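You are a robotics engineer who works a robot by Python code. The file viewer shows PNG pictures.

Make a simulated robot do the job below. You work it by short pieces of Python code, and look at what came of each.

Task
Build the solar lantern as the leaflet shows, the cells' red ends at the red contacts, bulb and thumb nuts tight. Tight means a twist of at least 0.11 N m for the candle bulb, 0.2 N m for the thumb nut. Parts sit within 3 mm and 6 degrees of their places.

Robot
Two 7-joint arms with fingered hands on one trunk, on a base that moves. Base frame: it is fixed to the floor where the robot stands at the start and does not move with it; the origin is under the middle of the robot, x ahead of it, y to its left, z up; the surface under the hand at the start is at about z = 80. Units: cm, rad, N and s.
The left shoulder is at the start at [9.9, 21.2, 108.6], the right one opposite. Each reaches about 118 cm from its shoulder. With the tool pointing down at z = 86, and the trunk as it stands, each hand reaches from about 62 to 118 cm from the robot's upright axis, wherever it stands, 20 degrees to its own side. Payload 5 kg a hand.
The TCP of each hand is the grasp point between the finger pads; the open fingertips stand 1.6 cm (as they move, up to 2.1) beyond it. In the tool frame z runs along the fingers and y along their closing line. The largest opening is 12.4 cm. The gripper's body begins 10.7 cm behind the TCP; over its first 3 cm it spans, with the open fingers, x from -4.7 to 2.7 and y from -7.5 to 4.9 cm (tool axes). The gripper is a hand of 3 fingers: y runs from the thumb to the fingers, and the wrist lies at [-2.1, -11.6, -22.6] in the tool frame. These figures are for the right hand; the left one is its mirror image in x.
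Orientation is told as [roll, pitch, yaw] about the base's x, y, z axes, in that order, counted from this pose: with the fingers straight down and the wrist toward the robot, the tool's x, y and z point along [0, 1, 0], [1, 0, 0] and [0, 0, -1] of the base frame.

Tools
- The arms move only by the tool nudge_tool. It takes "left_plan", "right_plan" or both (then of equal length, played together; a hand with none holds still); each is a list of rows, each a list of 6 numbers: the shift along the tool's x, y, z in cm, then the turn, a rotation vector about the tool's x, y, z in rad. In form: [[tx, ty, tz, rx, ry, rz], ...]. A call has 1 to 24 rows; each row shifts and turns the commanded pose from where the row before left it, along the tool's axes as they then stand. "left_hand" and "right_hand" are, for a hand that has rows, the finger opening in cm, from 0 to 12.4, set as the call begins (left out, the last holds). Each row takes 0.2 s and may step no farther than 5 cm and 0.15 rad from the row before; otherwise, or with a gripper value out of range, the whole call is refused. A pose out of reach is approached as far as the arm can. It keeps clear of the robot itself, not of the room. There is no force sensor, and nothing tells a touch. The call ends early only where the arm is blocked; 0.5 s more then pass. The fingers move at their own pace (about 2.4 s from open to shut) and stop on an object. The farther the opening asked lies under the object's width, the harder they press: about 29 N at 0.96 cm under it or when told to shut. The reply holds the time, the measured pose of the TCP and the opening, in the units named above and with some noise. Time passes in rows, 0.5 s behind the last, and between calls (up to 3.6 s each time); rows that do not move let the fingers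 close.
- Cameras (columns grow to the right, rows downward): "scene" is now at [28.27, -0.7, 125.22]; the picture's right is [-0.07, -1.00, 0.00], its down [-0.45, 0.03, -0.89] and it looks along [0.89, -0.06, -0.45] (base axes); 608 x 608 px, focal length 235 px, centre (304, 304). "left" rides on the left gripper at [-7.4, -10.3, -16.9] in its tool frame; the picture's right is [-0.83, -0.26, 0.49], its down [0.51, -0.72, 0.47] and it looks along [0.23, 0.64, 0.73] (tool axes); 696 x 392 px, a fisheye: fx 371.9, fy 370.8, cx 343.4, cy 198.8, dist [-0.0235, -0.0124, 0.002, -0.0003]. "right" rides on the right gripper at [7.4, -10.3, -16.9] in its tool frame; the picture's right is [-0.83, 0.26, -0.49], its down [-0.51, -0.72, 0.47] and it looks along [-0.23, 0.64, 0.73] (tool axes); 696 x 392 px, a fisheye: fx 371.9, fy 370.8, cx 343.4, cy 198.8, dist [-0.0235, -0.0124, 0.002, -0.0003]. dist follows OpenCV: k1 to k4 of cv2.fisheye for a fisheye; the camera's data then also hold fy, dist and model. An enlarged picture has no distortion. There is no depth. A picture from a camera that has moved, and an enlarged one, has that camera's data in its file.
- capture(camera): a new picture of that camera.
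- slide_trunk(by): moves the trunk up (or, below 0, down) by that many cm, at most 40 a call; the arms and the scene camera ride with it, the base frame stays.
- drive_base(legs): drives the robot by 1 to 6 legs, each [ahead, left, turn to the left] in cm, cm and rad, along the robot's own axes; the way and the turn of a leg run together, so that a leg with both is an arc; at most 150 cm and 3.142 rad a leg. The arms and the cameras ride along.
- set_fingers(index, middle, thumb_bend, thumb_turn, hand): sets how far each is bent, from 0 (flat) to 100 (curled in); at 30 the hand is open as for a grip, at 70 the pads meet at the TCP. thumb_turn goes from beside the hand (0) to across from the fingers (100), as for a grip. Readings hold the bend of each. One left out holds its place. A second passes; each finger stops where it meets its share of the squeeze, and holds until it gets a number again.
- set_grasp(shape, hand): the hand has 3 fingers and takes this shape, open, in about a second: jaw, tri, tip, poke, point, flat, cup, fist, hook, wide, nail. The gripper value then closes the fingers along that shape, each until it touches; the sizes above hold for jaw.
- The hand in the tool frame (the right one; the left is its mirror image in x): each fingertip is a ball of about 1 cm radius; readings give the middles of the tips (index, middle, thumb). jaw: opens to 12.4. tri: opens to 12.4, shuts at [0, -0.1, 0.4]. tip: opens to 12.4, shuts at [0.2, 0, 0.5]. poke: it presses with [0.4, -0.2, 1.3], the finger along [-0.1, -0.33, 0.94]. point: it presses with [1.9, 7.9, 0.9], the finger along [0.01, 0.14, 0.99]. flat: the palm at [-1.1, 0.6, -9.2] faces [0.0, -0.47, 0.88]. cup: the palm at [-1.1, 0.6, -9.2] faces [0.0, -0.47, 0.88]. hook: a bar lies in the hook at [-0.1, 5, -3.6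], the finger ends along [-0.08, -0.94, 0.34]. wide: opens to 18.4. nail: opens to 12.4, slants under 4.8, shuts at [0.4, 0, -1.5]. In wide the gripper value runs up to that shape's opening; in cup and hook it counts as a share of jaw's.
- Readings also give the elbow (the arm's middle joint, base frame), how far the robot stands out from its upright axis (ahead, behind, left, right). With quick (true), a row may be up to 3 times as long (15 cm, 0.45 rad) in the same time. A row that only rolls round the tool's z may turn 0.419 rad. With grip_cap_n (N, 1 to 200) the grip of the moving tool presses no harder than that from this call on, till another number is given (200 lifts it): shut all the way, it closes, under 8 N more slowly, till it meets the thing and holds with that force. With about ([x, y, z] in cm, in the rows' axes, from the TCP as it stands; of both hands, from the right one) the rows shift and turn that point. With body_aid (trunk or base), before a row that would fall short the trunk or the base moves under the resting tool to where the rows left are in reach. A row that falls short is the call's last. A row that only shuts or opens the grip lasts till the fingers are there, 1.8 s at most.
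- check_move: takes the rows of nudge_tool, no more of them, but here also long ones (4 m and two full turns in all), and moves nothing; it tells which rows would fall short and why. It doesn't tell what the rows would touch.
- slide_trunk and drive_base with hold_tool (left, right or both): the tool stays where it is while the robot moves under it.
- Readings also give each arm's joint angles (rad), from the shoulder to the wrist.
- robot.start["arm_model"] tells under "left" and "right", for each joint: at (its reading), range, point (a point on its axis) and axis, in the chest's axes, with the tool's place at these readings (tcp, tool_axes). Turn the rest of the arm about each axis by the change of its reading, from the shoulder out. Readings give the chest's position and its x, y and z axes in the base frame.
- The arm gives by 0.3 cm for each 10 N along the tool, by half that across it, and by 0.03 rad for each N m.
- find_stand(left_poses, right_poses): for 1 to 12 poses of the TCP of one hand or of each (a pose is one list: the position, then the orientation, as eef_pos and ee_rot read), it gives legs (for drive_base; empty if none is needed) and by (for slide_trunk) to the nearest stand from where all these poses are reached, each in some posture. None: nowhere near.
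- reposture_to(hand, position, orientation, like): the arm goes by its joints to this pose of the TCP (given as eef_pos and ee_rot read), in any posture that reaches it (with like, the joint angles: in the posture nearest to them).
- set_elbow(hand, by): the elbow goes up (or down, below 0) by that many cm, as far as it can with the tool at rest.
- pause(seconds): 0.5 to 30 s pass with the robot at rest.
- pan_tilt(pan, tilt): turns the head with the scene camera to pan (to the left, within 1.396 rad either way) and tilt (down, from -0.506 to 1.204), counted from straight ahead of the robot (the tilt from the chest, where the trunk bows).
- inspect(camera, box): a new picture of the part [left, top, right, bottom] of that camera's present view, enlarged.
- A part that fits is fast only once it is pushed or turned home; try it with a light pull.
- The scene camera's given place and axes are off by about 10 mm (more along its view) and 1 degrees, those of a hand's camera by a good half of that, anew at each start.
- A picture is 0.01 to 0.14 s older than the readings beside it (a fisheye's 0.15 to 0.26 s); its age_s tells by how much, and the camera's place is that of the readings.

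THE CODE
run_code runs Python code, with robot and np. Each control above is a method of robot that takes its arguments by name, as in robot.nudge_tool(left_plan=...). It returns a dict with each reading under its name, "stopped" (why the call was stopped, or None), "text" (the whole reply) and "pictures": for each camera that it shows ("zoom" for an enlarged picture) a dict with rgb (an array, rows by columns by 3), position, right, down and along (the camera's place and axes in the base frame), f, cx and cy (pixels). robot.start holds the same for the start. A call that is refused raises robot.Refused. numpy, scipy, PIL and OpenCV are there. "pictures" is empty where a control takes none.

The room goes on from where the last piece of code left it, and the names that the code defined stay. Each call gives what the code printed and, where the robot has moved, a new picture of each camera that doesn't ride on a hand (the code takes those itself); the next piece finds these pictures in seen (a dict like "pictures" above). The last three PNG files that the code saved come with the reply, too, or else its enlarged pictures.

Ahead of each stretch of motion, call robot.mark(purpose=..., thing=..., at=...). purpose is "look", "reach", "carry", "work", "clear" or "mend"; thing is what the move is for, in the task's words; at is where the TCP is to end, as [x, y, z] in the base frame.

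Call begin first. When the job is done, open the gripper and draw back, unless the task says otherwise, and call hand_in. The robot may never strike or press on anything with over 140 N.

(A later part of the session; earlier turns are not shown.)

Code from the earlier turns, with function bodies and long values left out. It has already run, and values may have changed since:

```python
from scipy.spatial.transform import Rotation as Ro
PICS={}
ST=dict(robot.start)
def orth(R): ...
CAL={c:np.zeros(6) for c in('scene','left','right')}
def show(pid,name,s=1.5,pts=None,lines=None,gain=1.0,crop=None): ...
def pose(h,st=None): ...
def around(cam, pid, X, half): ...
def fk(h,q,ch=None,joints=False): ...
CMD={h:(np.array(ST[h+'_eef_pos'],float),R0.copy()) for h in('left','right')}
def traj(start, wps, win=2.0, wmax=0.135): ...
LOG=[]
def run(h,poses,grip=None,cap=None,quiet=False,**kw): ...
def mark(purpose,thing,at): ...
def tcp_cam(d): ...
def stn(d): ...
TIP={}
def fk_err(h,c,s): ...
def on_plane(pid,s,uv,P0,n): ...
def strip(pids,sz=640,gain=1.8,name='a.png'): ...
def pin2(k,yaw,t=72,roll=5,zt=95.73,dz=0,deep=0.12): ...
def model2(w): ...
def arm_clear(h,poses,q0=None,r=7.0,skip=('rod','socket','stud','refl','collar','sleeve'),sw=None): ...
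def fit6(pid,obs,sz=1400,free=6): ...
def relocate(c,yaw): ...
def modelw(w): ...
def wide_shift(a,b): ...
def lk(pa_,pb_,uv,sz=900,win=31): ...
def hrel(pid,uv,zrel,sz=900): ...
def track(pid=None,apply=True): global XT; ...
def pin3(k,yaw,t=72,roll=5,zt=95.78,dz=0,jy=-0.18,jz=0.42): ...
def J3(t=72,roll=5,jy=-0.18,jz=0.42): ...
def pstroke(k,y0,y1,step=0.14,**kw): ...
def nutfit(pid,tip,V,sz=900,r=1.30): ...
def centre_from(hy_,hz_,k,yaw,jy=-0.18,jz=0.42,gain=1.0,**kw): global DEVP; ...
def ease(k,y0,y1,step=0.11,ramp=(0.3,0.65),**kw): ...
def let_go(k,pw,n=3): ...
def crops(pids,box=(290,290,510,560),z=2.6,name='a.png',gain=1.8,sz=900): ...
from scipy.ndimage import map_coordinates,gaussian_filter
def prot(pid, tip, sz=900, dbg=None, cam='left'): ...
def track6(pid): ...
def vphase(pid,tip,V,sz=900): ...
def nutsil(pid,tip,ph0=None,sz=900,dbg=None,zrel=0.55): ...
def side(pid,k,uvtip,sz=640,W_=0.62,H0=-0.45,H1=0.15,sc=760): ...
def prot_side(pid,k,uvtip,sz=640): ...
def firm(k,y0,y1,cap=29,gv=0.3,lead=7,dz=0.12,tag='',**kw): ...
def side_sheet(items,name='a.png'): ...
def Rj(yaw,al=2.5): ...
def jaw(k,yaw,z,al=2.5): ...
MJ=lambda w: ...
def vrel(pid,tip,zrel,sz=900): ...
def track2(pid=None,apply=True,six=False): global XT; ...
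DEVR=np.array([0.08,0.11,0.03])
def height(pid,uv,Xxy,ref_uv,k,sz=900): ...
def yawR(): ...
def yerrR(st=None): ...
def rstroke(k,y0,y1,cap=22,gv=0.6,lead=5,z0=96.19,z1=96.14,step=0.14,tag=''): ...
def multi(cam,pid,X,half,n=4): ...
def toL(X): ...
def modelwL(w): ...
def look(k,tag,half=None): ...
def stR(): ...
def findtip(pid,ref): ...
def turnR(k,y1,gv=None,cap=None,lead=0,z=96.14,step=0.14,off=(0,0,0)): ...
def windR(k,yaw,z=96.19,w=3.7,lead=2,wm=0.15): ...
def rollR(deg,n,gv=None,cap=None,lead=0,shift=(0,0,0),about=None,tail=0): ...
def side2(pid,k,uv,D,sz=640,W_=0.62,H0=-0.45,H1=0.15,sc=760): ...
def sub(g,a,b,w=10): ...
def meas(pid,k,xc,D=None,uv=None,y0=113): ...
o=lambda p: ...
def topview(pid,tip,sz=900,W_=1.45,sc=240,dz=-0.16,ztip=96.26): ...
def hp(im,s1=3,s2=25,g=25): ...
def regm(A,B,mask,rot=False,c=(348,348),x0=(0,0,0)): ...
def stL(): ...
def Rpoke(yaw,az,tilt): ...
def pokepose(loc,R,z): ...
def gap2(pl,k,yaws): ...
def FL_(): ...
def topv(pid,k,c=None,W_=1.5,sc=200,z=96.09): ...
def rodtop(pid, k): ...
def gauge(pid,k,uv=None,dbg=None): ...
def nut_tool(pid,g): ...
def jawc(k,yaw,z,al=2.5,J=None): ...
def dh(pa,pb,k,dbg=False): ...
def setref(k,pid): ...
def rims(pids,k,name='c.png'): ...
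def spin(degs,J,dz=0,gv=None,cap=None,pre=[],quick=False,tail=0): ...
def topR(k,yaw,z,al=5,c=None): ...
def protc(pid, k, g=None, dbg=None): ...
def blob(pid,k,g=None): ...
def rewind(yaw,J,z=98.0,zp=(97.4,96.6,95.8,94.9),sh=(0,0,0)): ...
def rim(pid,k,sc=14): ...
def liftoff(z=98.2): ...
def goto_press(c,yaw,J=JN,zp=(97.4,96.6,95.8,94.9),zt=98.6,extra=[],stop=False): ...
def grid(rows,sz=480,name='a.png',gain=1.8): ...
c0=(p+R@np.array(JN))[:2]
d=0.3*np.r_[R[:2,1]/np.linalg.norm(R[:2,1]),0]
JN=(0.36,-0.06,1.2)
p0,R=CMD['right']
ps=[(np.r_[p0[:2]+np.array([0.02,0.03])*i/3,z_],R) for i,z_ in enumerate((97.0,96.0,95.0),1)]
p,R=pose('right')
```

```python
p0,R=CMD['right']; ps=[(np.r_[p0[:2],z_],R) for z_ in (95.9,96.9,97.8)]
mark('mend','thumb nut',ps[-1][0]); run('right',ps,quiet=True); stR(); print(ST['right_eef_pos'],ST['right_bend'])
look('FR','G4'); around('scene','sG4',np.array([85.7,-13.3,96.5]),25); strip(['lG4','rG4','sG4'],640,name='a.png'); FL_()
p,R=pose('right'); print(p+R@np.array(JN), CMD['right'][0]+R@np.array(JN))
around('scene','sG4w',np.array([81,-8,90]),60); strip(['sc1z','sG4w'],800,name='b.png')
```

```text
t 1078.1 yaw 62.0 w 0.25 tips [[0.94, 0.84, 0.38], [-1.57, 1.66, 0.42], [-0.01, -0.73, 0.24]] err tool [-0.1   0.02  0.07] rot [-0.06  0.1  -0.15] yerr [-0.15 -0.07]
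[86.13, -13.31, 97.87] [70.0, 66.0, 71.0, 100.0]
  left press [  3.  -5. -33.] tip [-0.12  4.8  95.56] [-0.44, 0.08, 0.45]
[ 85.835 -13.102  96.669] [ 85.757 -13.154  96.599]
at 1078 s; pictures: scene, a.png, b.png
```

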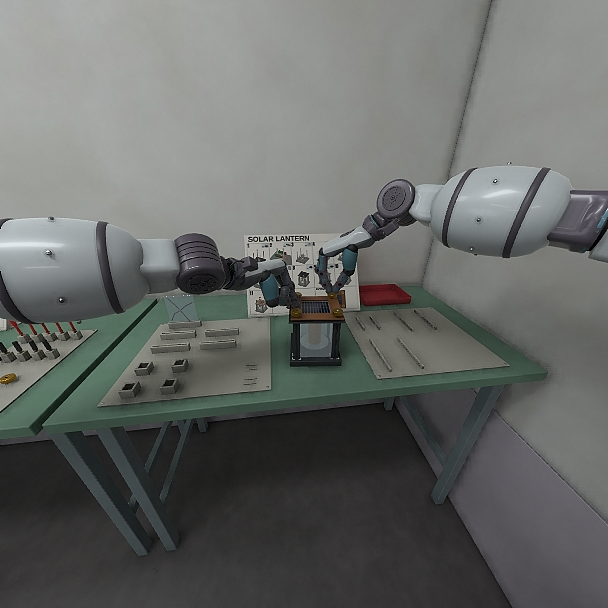

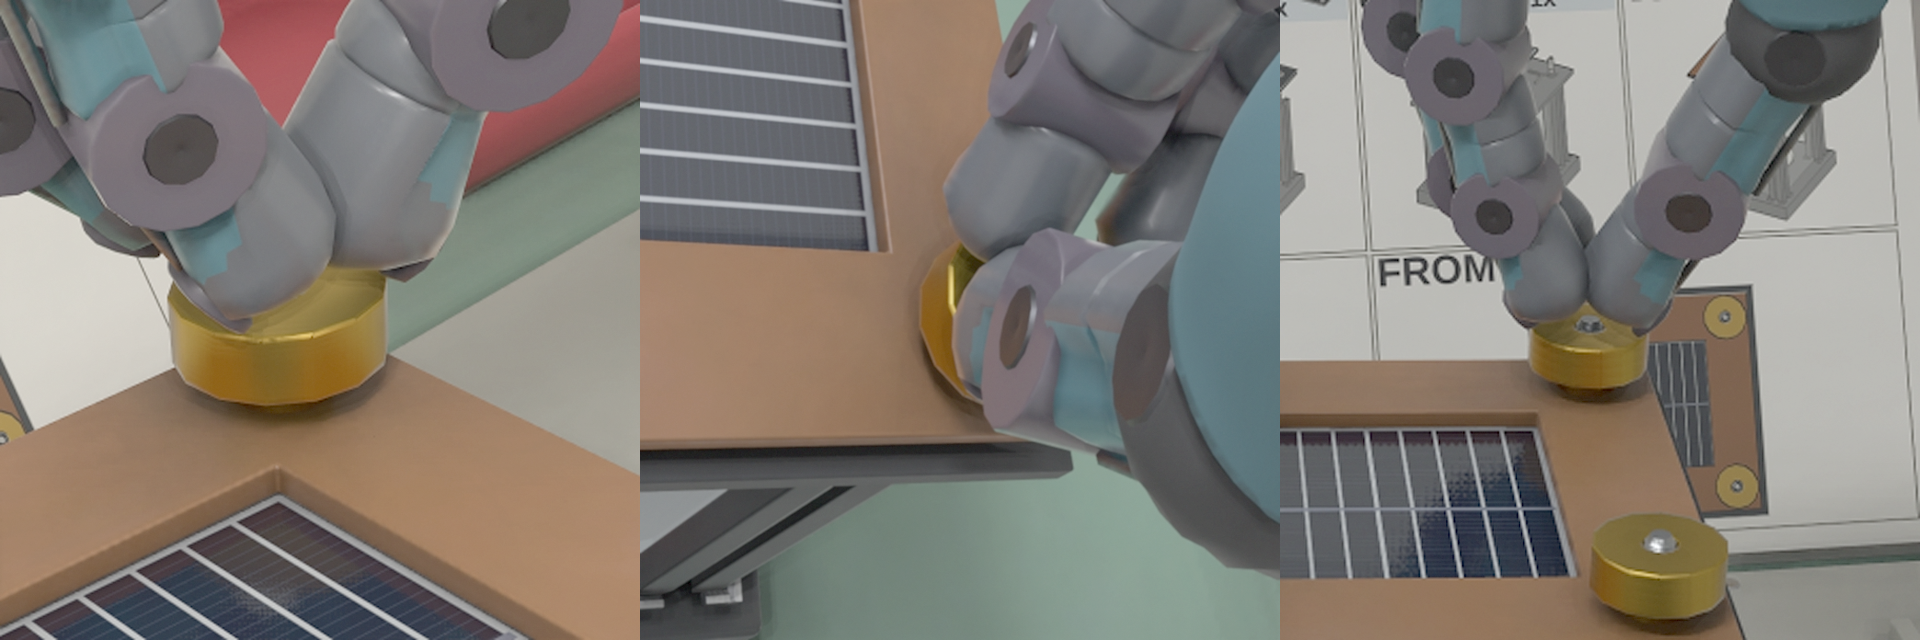

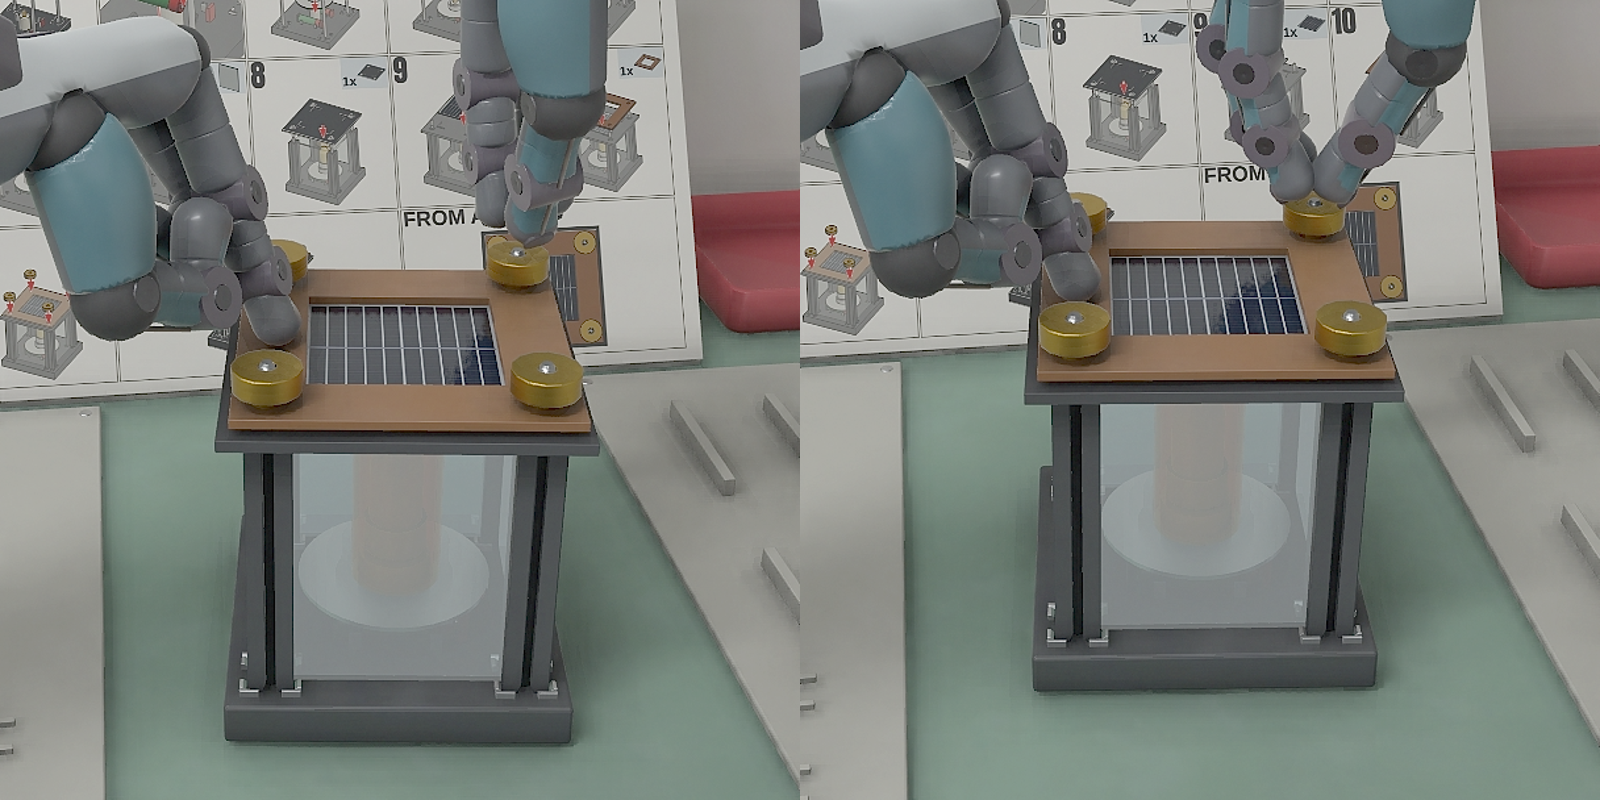

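```python
grid([['rZ9','rZA','rZB','rZC','rZD'],['rN4','rN6','rN8','rNC','rNG'],['rG1','rG2','rG3','rG4','rF3']],sz=384,name='a.png')
```

```text
at 1078 s; pictures: a.png
```

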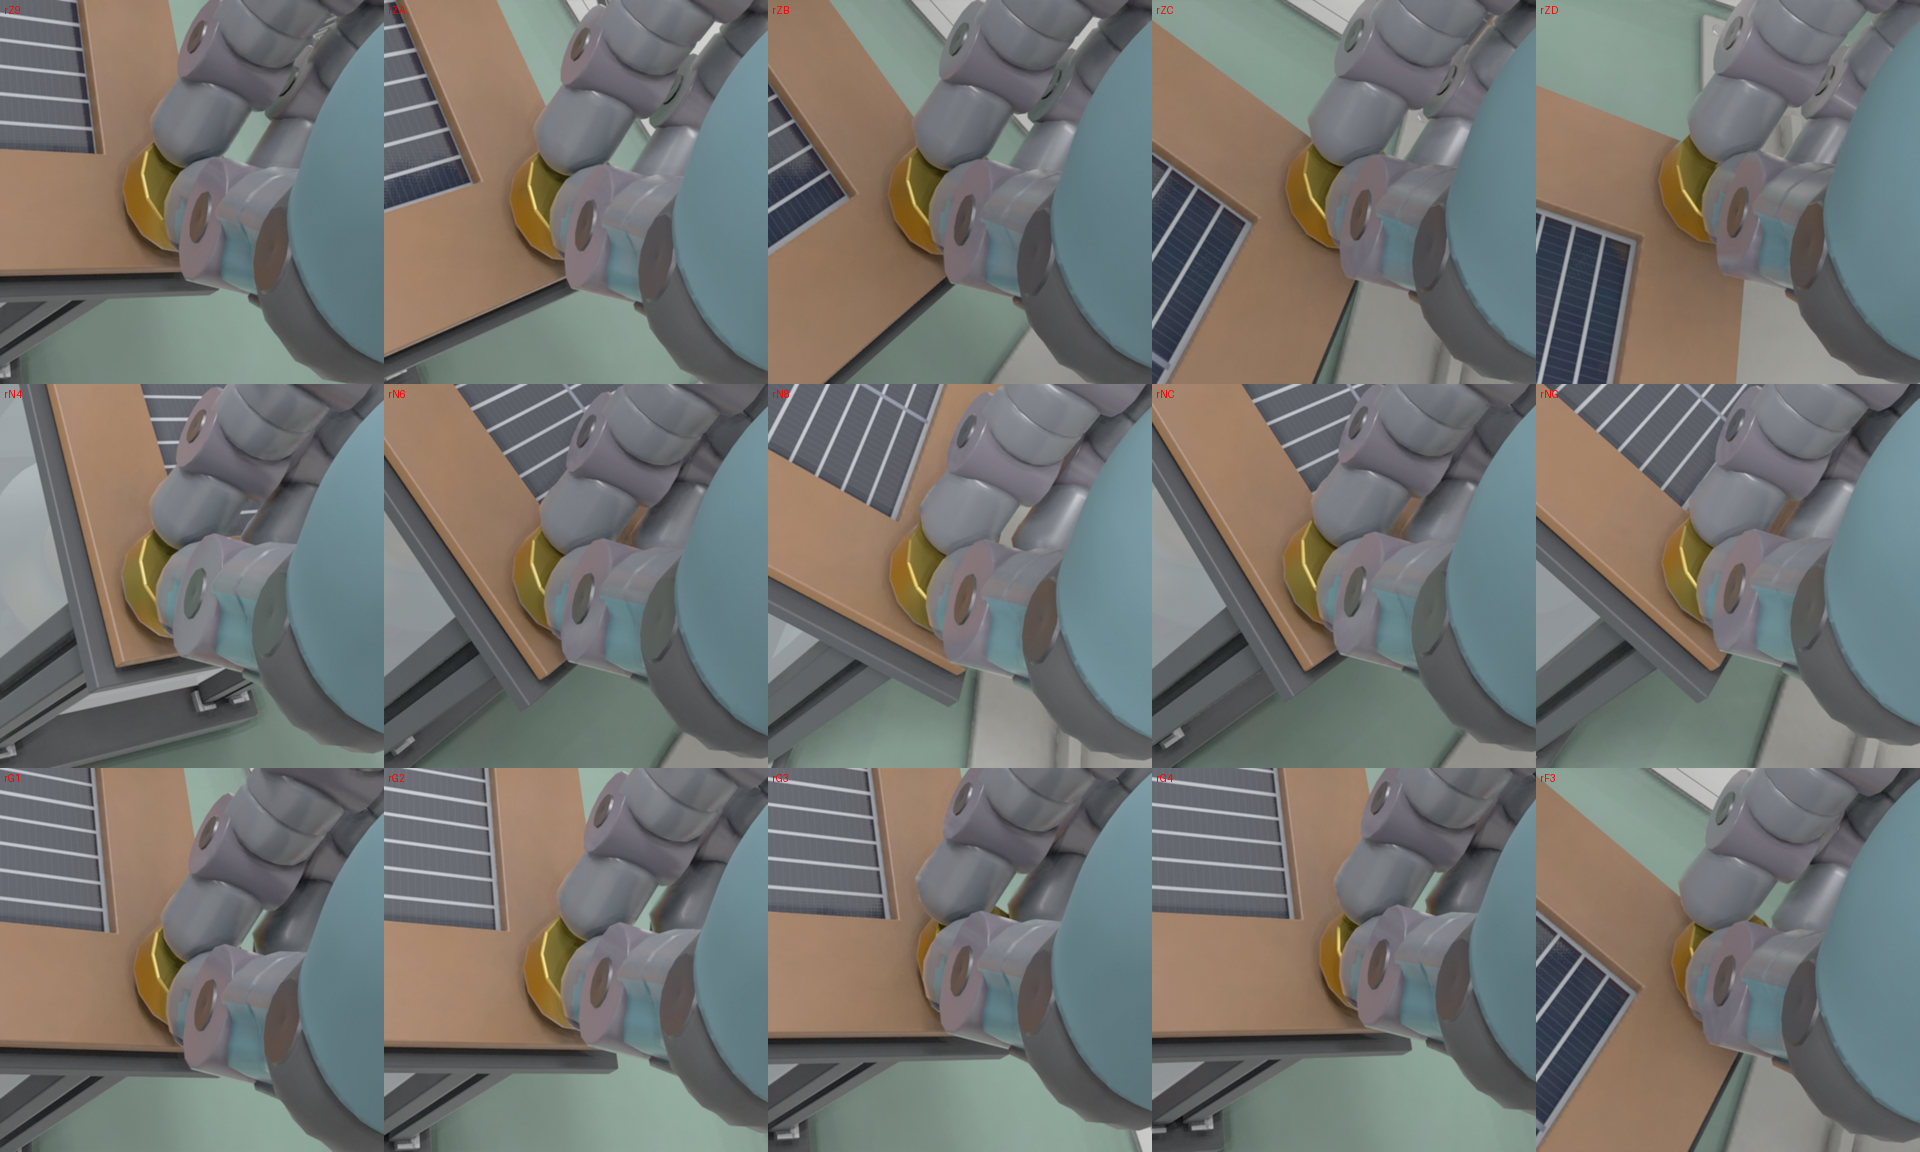

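```python
from scipy.optimize import least_squares
from scipy.ndimage import label,binary_opening
def nutrel(pid,ztcp=None,dbg=False):
    d=PICS[pid]; a=d['rgb'].astype(float); a=gaussian_filter(a,(1,1,0))
    m=(a[...,2]/(a[...,0]+1)<0.16)&(a[...,0]>25); m=binary_opening(m,iterations=2); lab,n=label(m)
    sz=[(lab==i).sum() for i in range(1,n+1)]; m=lab==(1+int(np.argmax(sz)))
    rows=np.where(m.any(1))[0]; xl=np.array([np.argmax(m[r_]) for r_ in rows]); 
    j=xl.argmin(); sel=(np.abs(rows-np.median(rows[xl<=xl.min()+1]))<55)&(rows>rows[0]+12)&(rows<rows[-1]-6)
    key=stn(d); sv=CAL.pop(key,None); p,R=tcp_cam(d); zt=p[2] if ztcp is None else ztcp
    P=np.array([on_plane(pid,1,(x,y+0.5),p+np.array([0,0,95.22-zt]),np.array([0,0,1.]))-p for x,y in zip(xl[sel],rows[sel])])
    if sv is not None: CAL[key]=sv
    c0=(R@np.array([0.4,0.1,1.2]))[:2]
    s=least_squares(lambda c:np.linalg.norm(P[:,:2]-c,axis=1)-1.28,c0,loss='soft_l1',f_scale=0.03)
    X=np.r_[s.x,96.09-zt]; T=R.T@X; tips=np.array(d['st']['right_fingertips']); mid=(tips[0]+tips[2])/2
    print('%5s z %.2f nut in tool %s  tips mid %s  nut-mid %s world %s rms %.3f n %d'%(pid,zt,T.round(2),mid.round(2),(T-mid)[:2].round(2),(p[:2]+s.x).round(2),np.sqrt((s.fun**2).mean()),sel.sum()))
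    return T,p[:2]+s.x
for p in ['rZ9','rZA','rZB','rZC','rZD','rN4','rN5','rN6','rN7','rN8','rNA','rNB','rNC','rND','rNF','rNG','rF1','rF3']:
    try: nutrel(p,97.08)
    except Exception as e: print(p,e)
for p in ['rZE','rN9','rNE','rNH','rq1','rG0','rG1','rG2','rG3','rG4']:
    try: nutrel(p)
    except Exception as e: print(p,e)
```

```text
rZ9 z 97.08 nut in tool [0.16 0.1  1.  ]  tips mid [0.38 0.18 0.29]  nut-mid [-0.22 -0.08] world [ 85.74 -13.43] rms 0.011 n 81
  rZA z 97.08 nut in tool [0.09 0.13 1.01]  tips mid [0.38 0.18 0.29]  nut-mid [-0.3  -0.05] world [ 85.72 -13.64] rms 0.012 n 80
  rZB z 97.08 nut in tool [0.08 0.12 1.01]  tips mid [0.38 0.18 0.29]  nut-mid [-0.31 -0.06] world [ 85.69 -13.42] rms 0.012 n 96
  rZC z 97.08 nut in tool [0.06 0.23 1.02]  tips mid [0.42 0.14 0.24]  nut-mid [-0.36  0.09] world [ 85.9  -13.55] rms 0.012 n 91
  rZD z 97.08 nut in tool [0.22 0.29 1.03]  tips mid [0.34 0.33 0.18]  nut-mid [-0.12 -0.04] world [ 85.93 -13.37] rms 0.012 n 75
  rN4 z 97.08 nut in tool [-0.12 -0.09  0.99]  tips mid [0.48 0.2  0.41]  nut-mid [-0.6  -0.29] world [ 75.94 -13.17] rms 0.003 n 7
  rN5 z 97.08 nut in tool [0.32 0.19 1.02]  tips mid [0.46 0.12 0.33]  nut-mid [-0.15  0.07] world [ 75.79 -12.78] rms 0.012 n 23
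  rN6 z 97.08 nut in tool [0.19 0.21 1.02]  tips mid [0.46 0.12 0.33]  nut-mid [-0.28  0.09] world [ 75.9  -12.83] rms 0.011 n 55
  rN7 z 97.08 nut in tool [0.24 0.21 1.02]  tips mid [0.52 0.2  0.34]  nut-mid [-0.29  0.01] world [ 75.87 -12.73] rms 0.015 n 67
  rN8 z 97.08 nut in tool [0.31 0.24 1.02]  tips mid [0.52 0.2  0.34]  nut-mid [-0.21  0.04] world [ 75.8  -12.75] rms 0.012 n 94
  rNA z 97.08 nut in tool [0.2  0.28 1.02]  tips mid [0.42 0.1  0.45]  nut-mid [-0.23  0.18] world [ 75.96 -12.63] rms 0.013 n 29
  rNB z 97.08 nut in tool [-0.04  0.11  1.01]  tips mid [0.44 0.16 0.33]  nut-mid [-0.49 -0.05] world [ 76.07 -12.97] rms 0.005 n 20
  rNC z 97.08 nut in tool [0.26 0.41 1.04]  tips mid [0.48 0.22 0.34]  nut-mid [-0.22  0.19] world [ 76.14 -12.65] rms 0.013 n 25
  rND z 97.08 nut in tool [0.18 0.19 1.02]  tips mid [0.52 0.23 0.37]  nut-mid [-0.33 -0.04] world [ 75.95 -12.86] rms 0.012 n 63
  rNF z 97.08 nut in tool [0.09 0.37 1.03]  tips mid [0.38 0.18 0.3 ]  nut-mid [-0.29  0.18] world [ 76.13 -12.81] rms 0.012 n 53
  rNG z 97.08 nut in tool [0.22 0.35 1.04]  tips mid [0.42 0.23 0.37]  nut-mid [-0.2   0.12] world [ 76.04 -12.75] rms 0.022 n 76
  rF1 z 97.08 nut in tool [0.23 0.2  1.01]  tips mid [0.44 0.1  0.46]  nut-mid [-0.21  0.09] world [ 85.97 -13.19] rms 0.013 n 77
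  rF3 z 97.08 nut in tool [-0.32  0.19  1.01]  tips mid [0.5  0.25 0.38]  nut-mid [-0.81 -0.06] world [ 85.79 -13.52] rms 0.017 n 84
  rZE z 98.50 nut in tool [0.24 0.02 2.42]  tips mid [0.48 0.32 0.22]  nut-mid [-0.24 -0.3 ] world [ 85.76 -13.43] rms 0.011 n 83
  rN9 z 98.11 nut in tool [0.17 0.04 2.04]  tips mid [0.42 0.18 0.33]  nut-mid [-0.25 -0.13] world [ 75.99 -12.9 ] rms 0.014 n 90
  rNE z 98.15 nut in tool [ 0.32 -0.14  2.06]  tips mid [0.46 0.22 0.36]  nut-mid [-0.14 -0.36] world [ 75.76 -12.88] rms 0.008 n 48
  rNH z 98.15 nut in tool [0.17 0.11 2.08]  tips mid [0.5  0.27 0.46]  nut-mid [-0.32 -0.17] world [ 76.08 -12.78] rms 0.015 n 64
  rq1 z 98.37 nut in tool [0.05 0.11 2.3 ]  tips mid [0.48 0.31 0.42]  nut-mid [-0.44 -0.2 ] world [ 86.   -13.49] rms 0.014 n 83
  rG0 z 98.37 nut in tool [0.11 0.11 2.3 ]  tips mid [0.37 0.11 0.43]  nut-mid [-0.26  0.01] world [ 85.96 -13.42] rms 0.014 n 87
  rG1 z 97.35 nut in tool [0.11 0.36 1.31]  tips mid [ 0.4  -0.14  0.36]  nut-mid [-0.29  0.5 ] world [ 86.01 -13.46] rms 0.012 n 76
  rG2 z 97.61 nut in tool [ 0.08 -0.08  1.52]  tips mid [ 0.36 -0.06  0.34]  nut-mid [-0.28 -0.02] world [ 86.08 -13.5 ] rms 0.012 n 75
  rG3 z 96.99 nut in tool [-0.52  0.2   0.93]  tips mid [0.45 0.12 0.35]  nut-mid [-0.97  0.08] world [ 86.53 -13.23] rms 0.008 n 43
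  rG4 z 97.85 nut in tool [-0.46  0.28  1.79]  tips mid [0.46 0.05 0.31]  nut-mid [-0.93  0.22] world [ 86.88 -13.14] rms 0.011 n 82
at 1078 s; pictures: none, as the robot has not moved
```

```python
JN=(0.42,0.14,1.2)
setref('FR','lq1')
spin([8.4]*5,JN,pre=[(0.6,-0.14,0.0),(0.265,-0.06,-0.35),(0.08,0.02,-0.8),(0.11,0.03,-0.85),(0.11,0.03,-0.8)])
look('FR','G5'); around('scene','sG5',np.array([86.5,-13.2,96.5]),25); strip(['lG5','rG5','sG5'],640,name='a.png'); FL_(); nutrel('rG5',97.08)
```

```text
took 2.4 rows 10 stopped stopped in row 10 (right hand): the arm was blocked; the commanded pose is now the measured one z 97.59 cmd 95.0
  t 1080.5 yaw 20.0 w 0.23 tips [[0.76, 0.84, 0.27], [-1.57, 1.66, 0.42], [0.03, -0.75, 0.26]] err tool [ 0.1   0.63 -2.47] rot [ 0.48  0.15 16.46] yerr [16.46 16.54]
  left press [ 15.  -4. -35.] tip [-0.19  4.76 95.72] [-0.48, 0.22, 0.41]
  rG5 z 97.08 nut in tool [ 0.26 -0.7   0.93]  tips mid [0.4  0.04 0.26]  nut-mid [-0.13 -0.74] world [ 86.55 -13.5 ] rms 0.011 n 94
at 1081 s; pictures: scene, a.png
```

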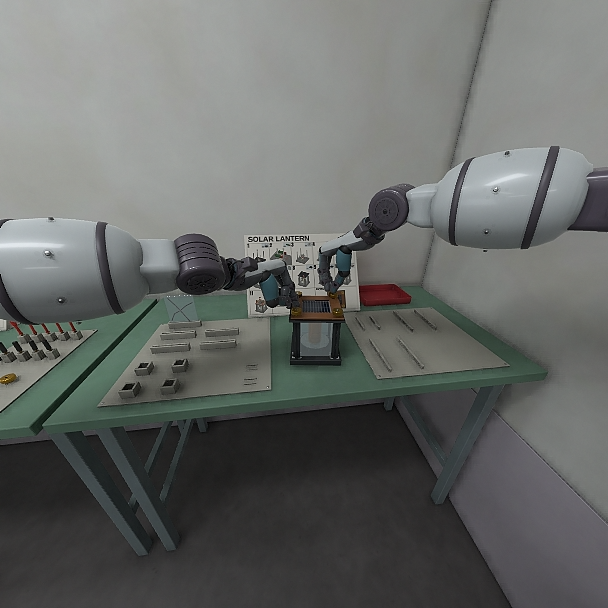

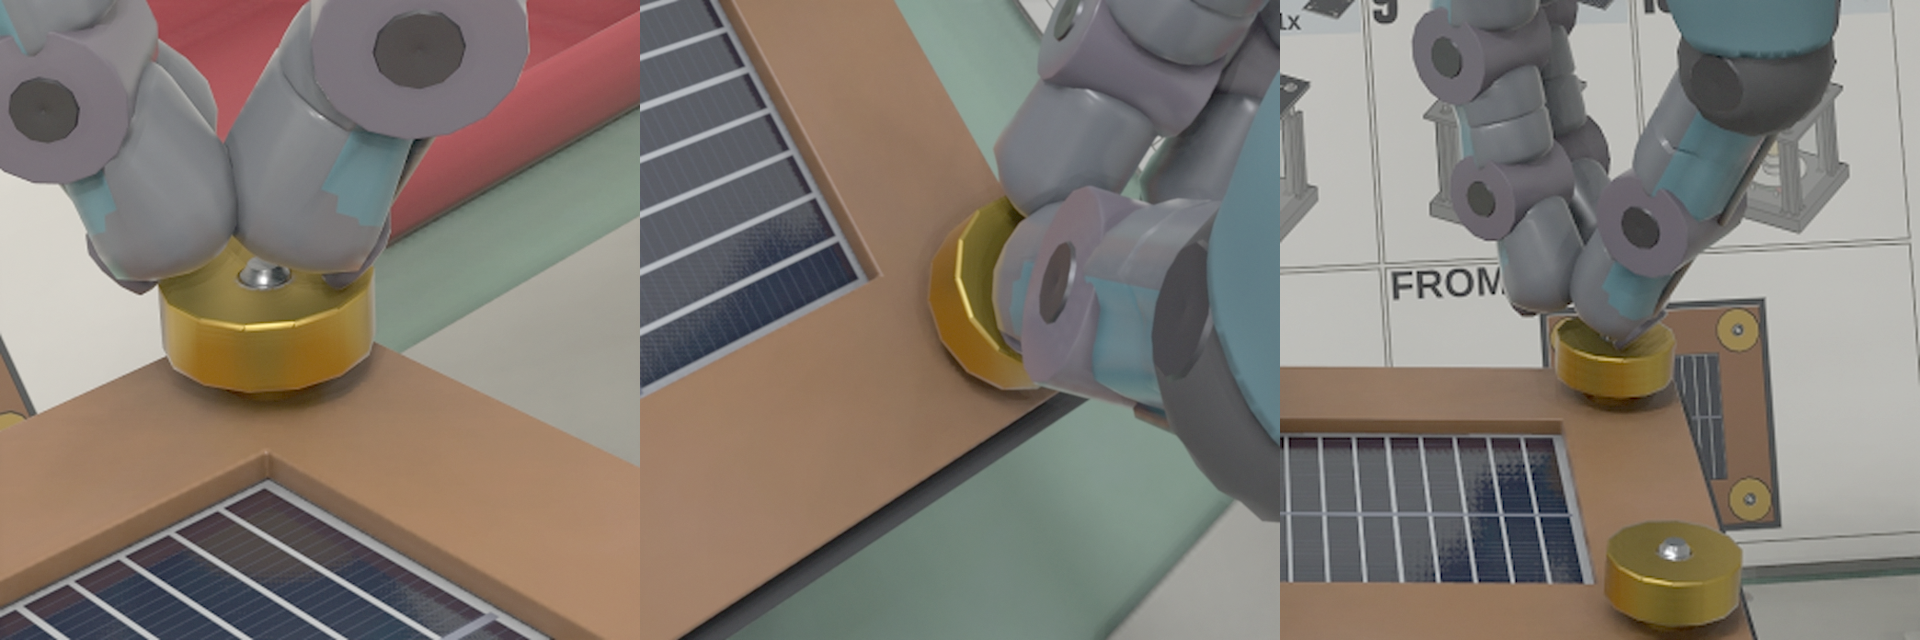

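```python
p,R=pose('right'); print(p,np.degrees(np.arctan2(R[1,1],R[0,1])), ST['chest position'])
e=fk_err('right',CMD['right'],ST); print(e)
pf=CMD['right'][0]+e[0]; print(pf, pf-DEVR)
nutrel('rG5')
try:
    g=gauge('lG5','FR'); print(g); blob('lG5','FR',g)
except Exception as ex: print(ex)
show('lG5','a.png',s=1.5,gain=1.8)
```

```text
[ 87.24 -13.42  97.59] 36.49741154983344 [8.68, 0.23, 107.67]
(array([0.391, 0.294, 2.549]), array([ 0.475,  0.152, 16.462]))
[ 87.266 -13.253  97.549] [ 87.226 -13.313  97.519]
  rG5 z 97.72 nut in tool [ 0.04 -0.4   1.6 ]  tips mid [0.4  0.04 0.26]  nut-mid [-0.35 -0.45] world [ 86.96 -13.46] rms 0.012 n 94
'NoneType' object is not subscriptable
at 1081 s; pictures: a.png
```

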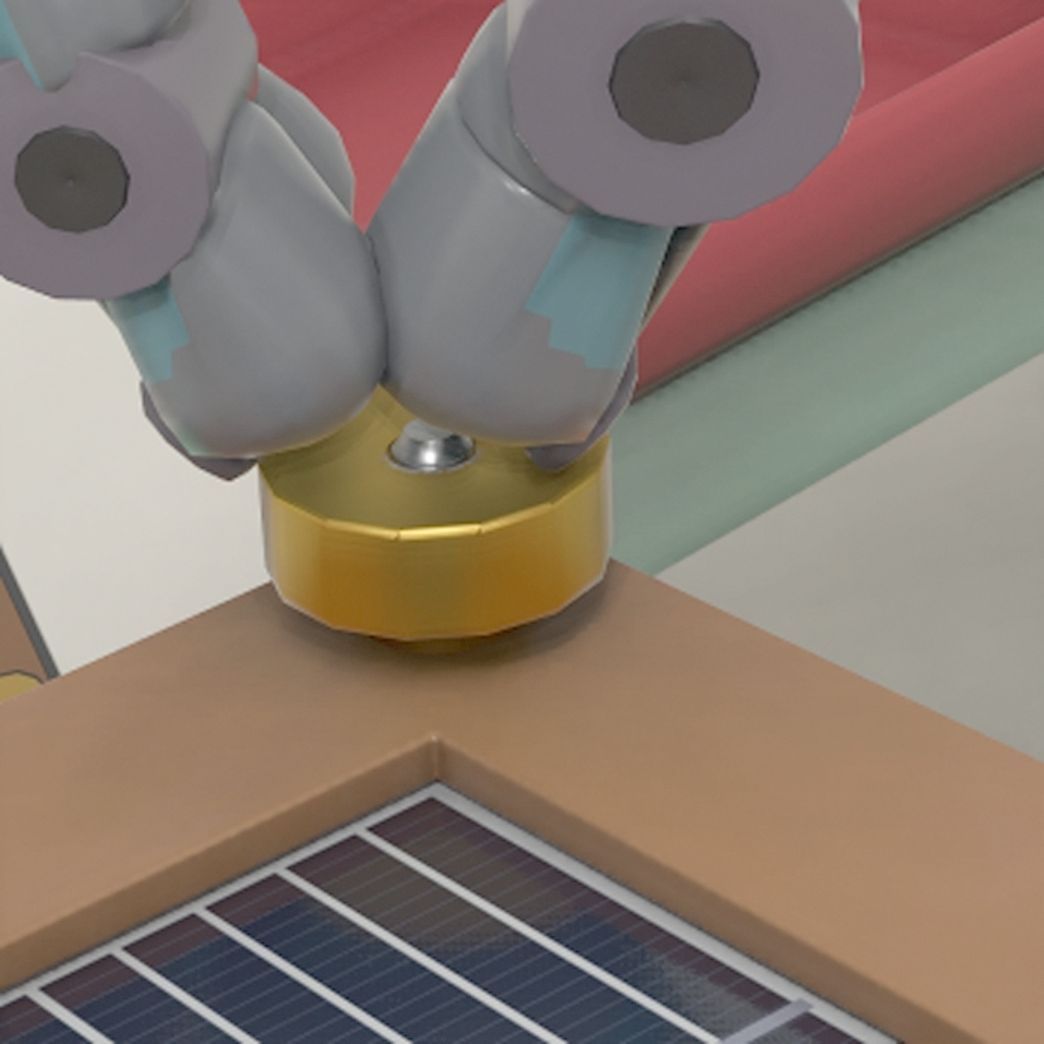

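```python
last=None
for h,c,st in LOG:
    k=(st['right_shape'],st['left_shape'])
    if k!=last: print(st['time_s'],k,st['right_eef_pos'],st['right_width'],st['left_eef_pos']); last=k
print()
for h,c,st in LOG:
    if h=='right' and st['time_s']>900 and st['time_s']<1013:
        R=c[1]; print(st['time_s'],st['right_shape'],'yaw %.0f'%np.degrees(np.arctan2(R[1,1],R[0,1])),'cmd',c[0].round(2),'z',st['right_eef_pos'][2],'w',st['right_width'],st['right_bend'])
```

```text
4.2 ('jaw', 'tip') [65.7, -40.0, 110.14] 12.39 [70.1, 8.41, 90.35]
105.7 ('jaw', 'jaw') [65.79, -40.12, 109.95] 12.39 [95.4, 22.69, 94.39]
228.4 ('jaw', 'tip') [65.78, -39.88, 110.05] 12.39 [76.09, 27.28, 95.13]
282.4 ('jaw', 'jaw') [65.85, -39.94, 110.07] 12.39 [84.65, 19.62, 94.98]
349.6 ('wide', 'jaw') [65.85, -39.94, 110.07] 18.34 [77.22, -11.57, 91.97]
371.7 ('fingers', 'jaw') [86.86, -47.12, 81.76] 17.43 [78.86, 14.12, 104.91]
394.5 ('tip', 'jaw') [98.5, -32.64, 82.39] 10.07 [78.88, 14.29, 104.86]
398.4 ('jaw', 'jaw') [98.55, -32.18, 84.03] 9.57 [78.88, 14.29, 104.86]
403.2 ('fingers', 'jaw') [98.52, -32.3, 84.96] 6.88 [78.92, 14.18, 104.92]
410.2 ('jaw', 'jaw') [82.47, -9.88, 95.42] 9.93 [78.89, 14.2, 104.95]
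641.6 ('wide', 'jaw') [81.93, -13.82, 82.27] 15.24 [76.1, -5.27, 96.8]
901.1 ('wide', 'tip') [81.88, -13.88, 82.47] 12.61 [85.36, -3.05, 97.32]
973.7 ('jaw', 'wide') [86.17, -10.87, 97.97] 3.89 [80.69, -1.88, 82.15]
1006.4 ('jaw', 'poke') [85.72, -13.04, 96.17] 3.55 [81.58, -2.9, 96.65]
1043.7 ('fingers', 'poke') [75.78, -12.99, 97.07] 0.45 [80.97, -2.79, 95.64]

911.5 wide yaw 7 cmd [ 81.64 -12.11  82.15] z 82.14 w 14.96 [25.0, 25.0, 0.0, 100.0]
912.8 wide yaw 7 cmd [ 81.64 -12.11  82.15] z 82.14 w 13.3 [29.0, 29.0, 38.0, 97.0]
935.1 wide yaw 8 cmd [ 81.24 -11.22  82.08] z 82.06 w 14.74 [26.0, 26.0, 0.0, 100.0]
937.2 wide yaw 8 cmd [ 81.24 -11.22  82.08] z 82.22 w 13.51 [29.0, 29.0, 38.0, 97.0]
968.4 wide yaw 20 cmd [ 83.18 -17.    99.5 ] z 99.6 w 15.17 [24.0, 24.0, 0.0, 100.0]
973.7 jaw yaw 80 cmd [ 86.1  -10.93  97.95] z 97.97 w 3.89 [58.0, 58.0, 58.0, 100.0]
975.1 jaw yaw 80 cmd [ 85.99 -11.04  96.39] z 96.44 w 3.71 [59.0, 59.0, 58.0, 100.0]
979.2 jaw yaw -15 cmd [ 86.31 -10.57  96.11] z 96.21 w 1.02 [71.0, 65.0, 67.0, 100.0]
981.9 jaw yaw 30 cmd [ 86.01 -11.93  96.27] z 96.35 w 4.49 [56.0, 56.0, 55.0, 100.0]
990.2 jaw yaw 44 cmd [ 85.71 -12.41  96.11] z 96.32 w 1.23 [70.0, 69.0, 65.0, 100.0]
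992.6 jaw yaw 32 cmd [ 85.76 -12.46  96.11] z 96.33 w 1.18 [70.0, 68.0, 66.0, 100.0]
995.0 jaw yaw 62 cmd [ 86.05 -12.62  96.16] z 96.1 w 3.57 [58.0, 58.0, 58.0, 100.0]
997.0 jaw yaw 38 cmd [ 86.05 -12.8   96.11] z 96.22 w 0.62 [68.0, 70.0, 66.0, 100.0]
999.1 jaw yaw 70 cmd [ 85.65 -13.    96.16] z 96.15 w 3.54 [58.0, 58.0, 59.0, 100.0]
1008.6 jaw yaw 70 cmd [ 85.34 -13.26  96.1 ] z 96.2 w 3.55 [58.0, 58.0, 59.0, 100.0]
1011.3 jaw yaw 24 cmd [ 85.61 -13.02  96.12] z 97.39 w 0.76 [71.0, 69.0, 68.0, 100.0]
1012.2 jaw yaw 9 cmd [ 85.71 -12.96  96.12] z 97.27 w 0.72 [71.0, 69.0, 68.0, 100.0]
at 1081 s; pictures: none, as the robot has not moved
```

```python
ch=(np.array(ST['chest position']),orth(np.array(ST['chest axes']).T)); pf,Rf=fk('right',ST['right_joint angles'],ch); pm,Rm=pose('right')
CMD['right']=((pf-DEVR+pm)/2,Ro.from_matrix([Rf,Rm]).mean().as_matrix())
JN=(0.40,0.12,1.2); J=np.array(JN)
p0,R_0=CMD['right']; R=Rj(66,5); c=np.array([86.72,-13.25]); pe=np.r_[c-(R@J)[:2],98.1]
ps=traj(CMD['right'],[(p0+np.array([0,0,0.6]),R_0,0.6),(pe,R,2.2,0.145)],win=1.5)
mark('mend','thumb nut',pe); run('right',ps,grip=1.0,cap=16,quiet=True); stR(); print(ST['right_eef_pos'],ST['right_bend'],ST['right_shape'])
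look('FR','G6'); around('scene','sG6',np.array([86.5,-13.2,96.5]),25); strip(['lG6','rG6','sG6'],640,name='a.png'); FL_(); nutrel('rG6')
TIP['FR'][:2]=[86.65,-13.25]
g=gauge('lG6','FR'); print(g); blob('lG6','FR',g)
```

```text
t 1084.0 yaw 66.0 w 0.98 tips [[0.81, 1.49, 0.54], [-1.67, 1.52, 0.55], [-0.02, -1.63, 0.39]] err tool [-0.04 -0.32  0.39] rot [ 0.24 -0.5   0.13] yerr [0.13 0.09]
[87.01, -13.88, 97.72] [67.0, 67.0, 67.0, 100.0] jaw
  left press [ 12.  -3. -33.] tip [-0.15  4.72 95.67] [-0.48, 0.22, 0.41]
  rG6 z 97.63 nut in tool [ 0.26 -0.12  1.54]  tips mid [ 0.4  -0.07  0.46]  nut-mid [-0.13 -0.05] world [ 86.79 -13.88] rms 0.013 n 82
{'c': array([ 86.724, -14.043]), 'ph': np.float64(23.152397300246854), 'wph': np.float64(20.916424522065885), 'r': np.float64(1.2664273653465963), 'cot': np.float64(1.9456809175730907), 'vd': array([ 0.742, -0.67 ])}
  lG6 ph 23.2 cot 1.946 outline 0.1433  near r 0.433  blob 0.1733
at 1084 s; pictures: scene, a.png
```

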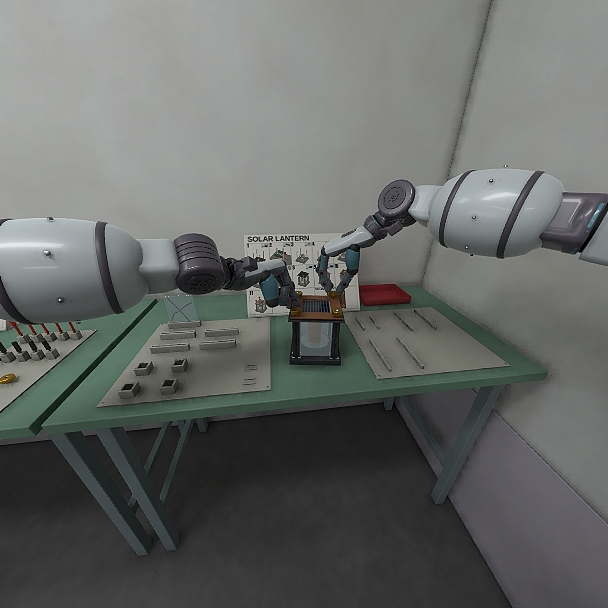

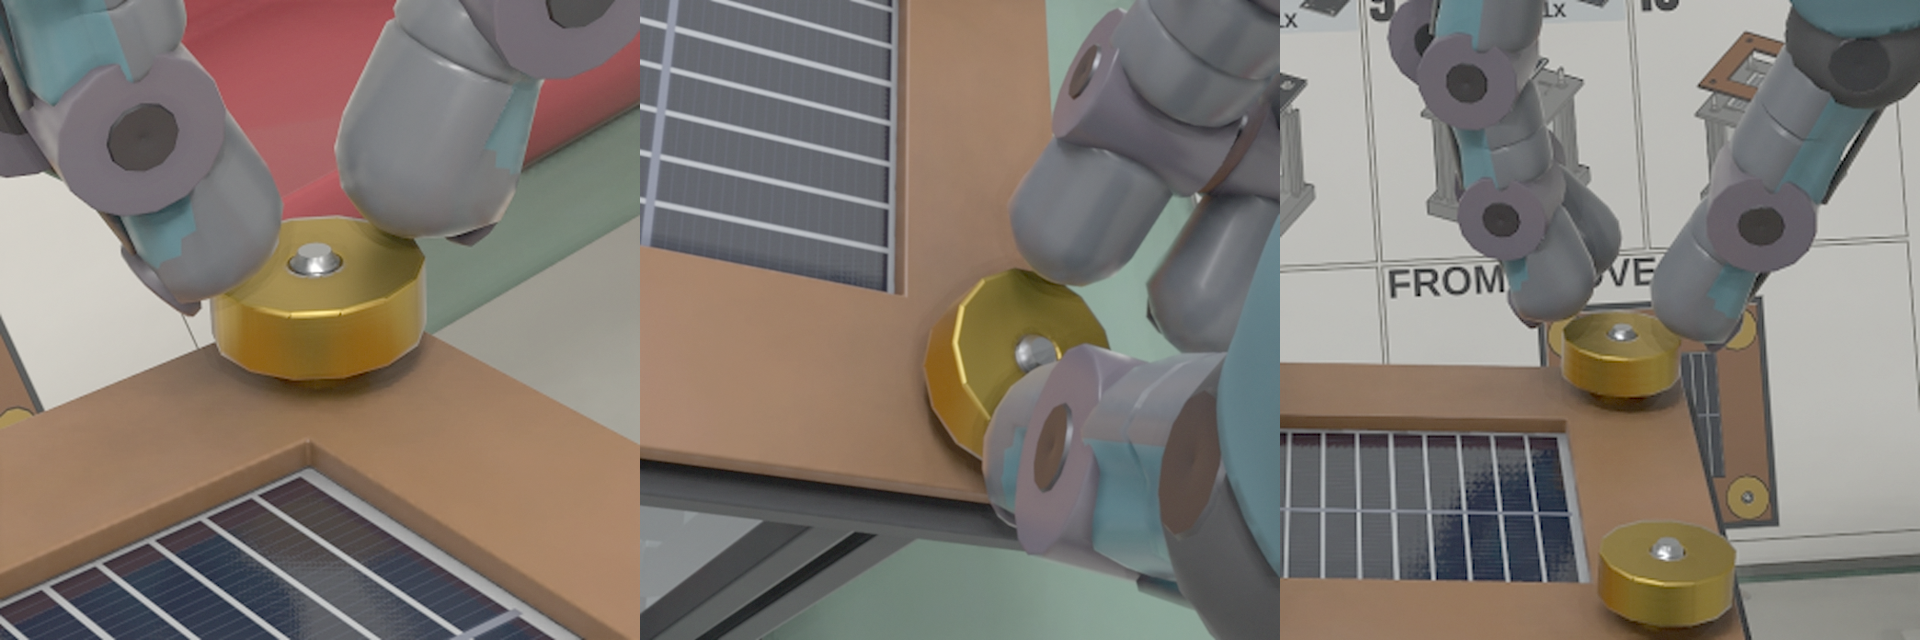

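```python
ch=(np.array(ST['chest position']),orth(np.array(ST['chest axes']).T)); pf,Rf=fk('right',ST['right_joint angles'],ch); pm,Rm=pose('right')
CMD['right']=((pf-DEVR+pm)/2,Ro.from_matrix([Rf,Rm]).mean().as_matrix()); print(CMD['right'][0],yawR())
p0,R=CMD['right']; ps=[(p0+np.array([0.03,0,-0.6]),R),(p0+np.array([0.1,0.02,-1.2]),R)]
mark('reach','thumb nut',[*p0[:2],97.2]); run('right',ps,quiet=True); stR(); print(ST['right_eef_pos'],ST['right_bend'],ST['chest position'])
look('FR','G7'); nutrel('rG7')
p1=CMD['right'][0]; ps=[(p1+np.array([0.03,0,-0.2]),R),(p1+np.array([0.08,0.01,-0.6]),R),(p1+np.array([0.12,0.02,-1.0]),R)]
mark('work','thumb nut',[*p0[:2],97.1]); run('right',ps,grip=0,cap=22,quiet=True); stR(); print(ST['right_eef_pos'],ST['right_bend'],ST['chest position'],CMD['right'][0])
look('FR','G8'); nutrel('rG8'); FL_()
grid([['lG7','rG7'],['lG8','rG8']],sz=640,name='a.png')
```

```text
[ 86.964 -13.888  97.703] 66.14120164857343
  t 1084.9 yaw 66.1 w 1.08 tips [[0.81, 1.49, 0.54], [-1.67, 1.52, 0.55], [-0.14, -1.85, 0.36]] err tool [-0.03 -0.26 -0.7 ] rot [-0.17 -0.14 -0.13] yerr [-0.13 -0.15]
[86.97, -14.03, 97.23] [67.0, 67.0, 66.0, 100.0] [8.5, -0.07, 107.72]
  rG7 z 97.19 nut in tool [ 0.24 -0.05  1.1 ]  tips mid [ 0.34 -0.18  0.45]  nut-mid [-0.09  0.13] world [ 86.84 -13.9 ] rms 0.012 n 83
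  t 1086.0 yaw 66.1 w 0.0 tips [[0.79, 0.9, 0.46], [-1.52, 0.49, 0.42], [-0.14, -0.81, 0.34]] err tool [ 0.23  0.07 -1.78] rot [-0.03 -0.51 -0.14] yerr [-0.14 -0.18]
[86.98, -14.04, 97.31] [69.0, 71.0, 70.0, 100.0] [8.39, 0.12, 107.66] [ 87.184 -13.848  95.503]
  rG8 z 97.30 nut in tool [ 0.27 -0.09  1.2 ]  tips mid [0.32 0.04 0.4 ]  nut-mid [-0.06 -0.14] world [ 86.7 -13.8] rms 0.012 n 82
  left press [ 30.  12. -39.] tip [-0.21  4.45 95.7 ] [-0.4, 0.39, 0.49]
at 1086 s; pictures: scene, a.png
```

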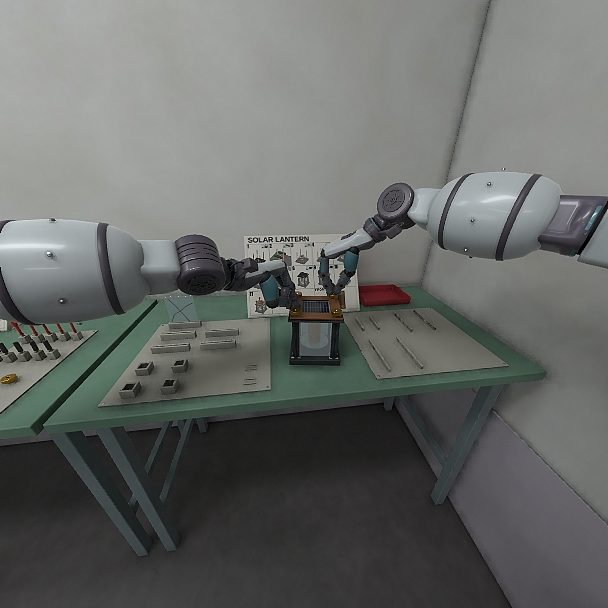

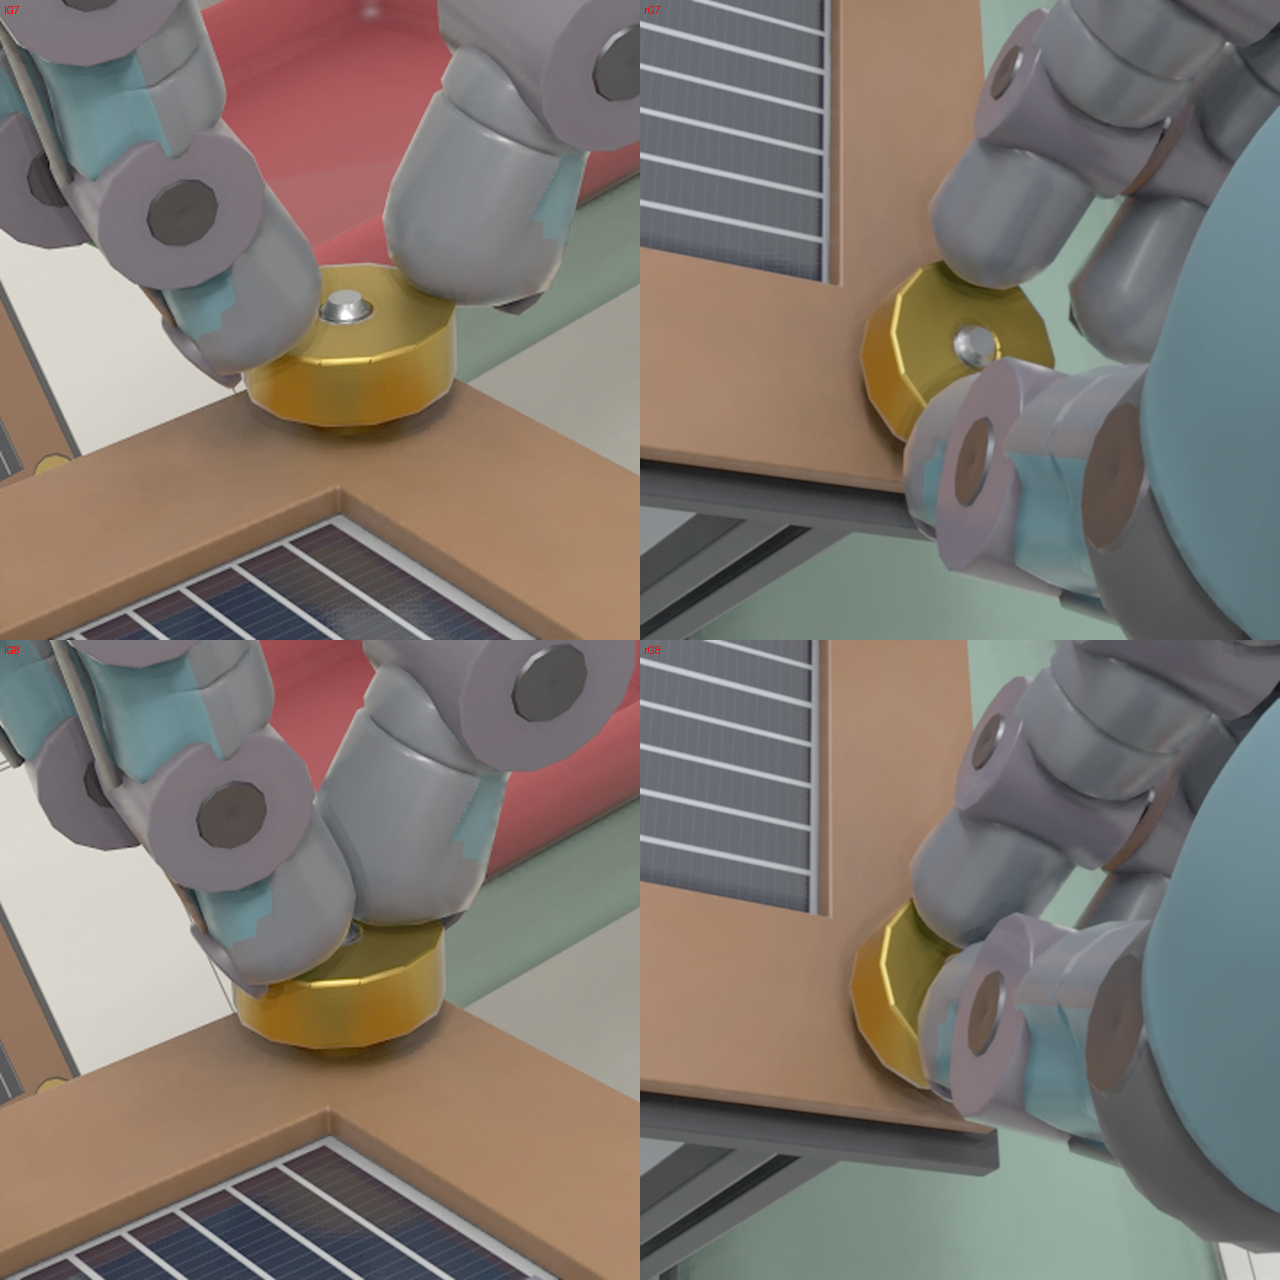

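```python
JN=(0.38,0.02,1.2)
spin([8.4]*5,JN,pre=[(0.0,0,-0.25)])
look('FR','G9'); nutrel('rG9'); FL_(); print(ST['right_bend'],ST['chest position'])
grid([['lG8','rG8'],['lG9','rG9']],sz=640,name='a.png')
```

```text
took 1.7 rows 6 stopped None z 97.34 cmd 95.25
  t 1087.7 yaw 24.1 w 0.0 tips [[0.95, 1.3, 0.77], [-1.56, 0.03, 0.3], [0.47, -0.44, 0.33]] err tool [-0.47 -0.26 -2.06] rot [ 0.39 -0.89  0.38] yerr [0.38 0.33]
  rG9 z 97.33 nut in tool [0.6  0.32 1.29]  tips mid [0.71 0.43 0.55]  nut-mid [-0.11 -0.11] world [ 86.96 -13.54] rms 0.012 n 98
  left press [ 26.  15. -32.] tip [-0.13  4.35 95.49] [-0.4, 0.39, 0.49]
[65.0, 72.0, 70.0, 100.0] [8.2, -0.19, 108.32]
at 1088 s; pictures: scene, a.png
```

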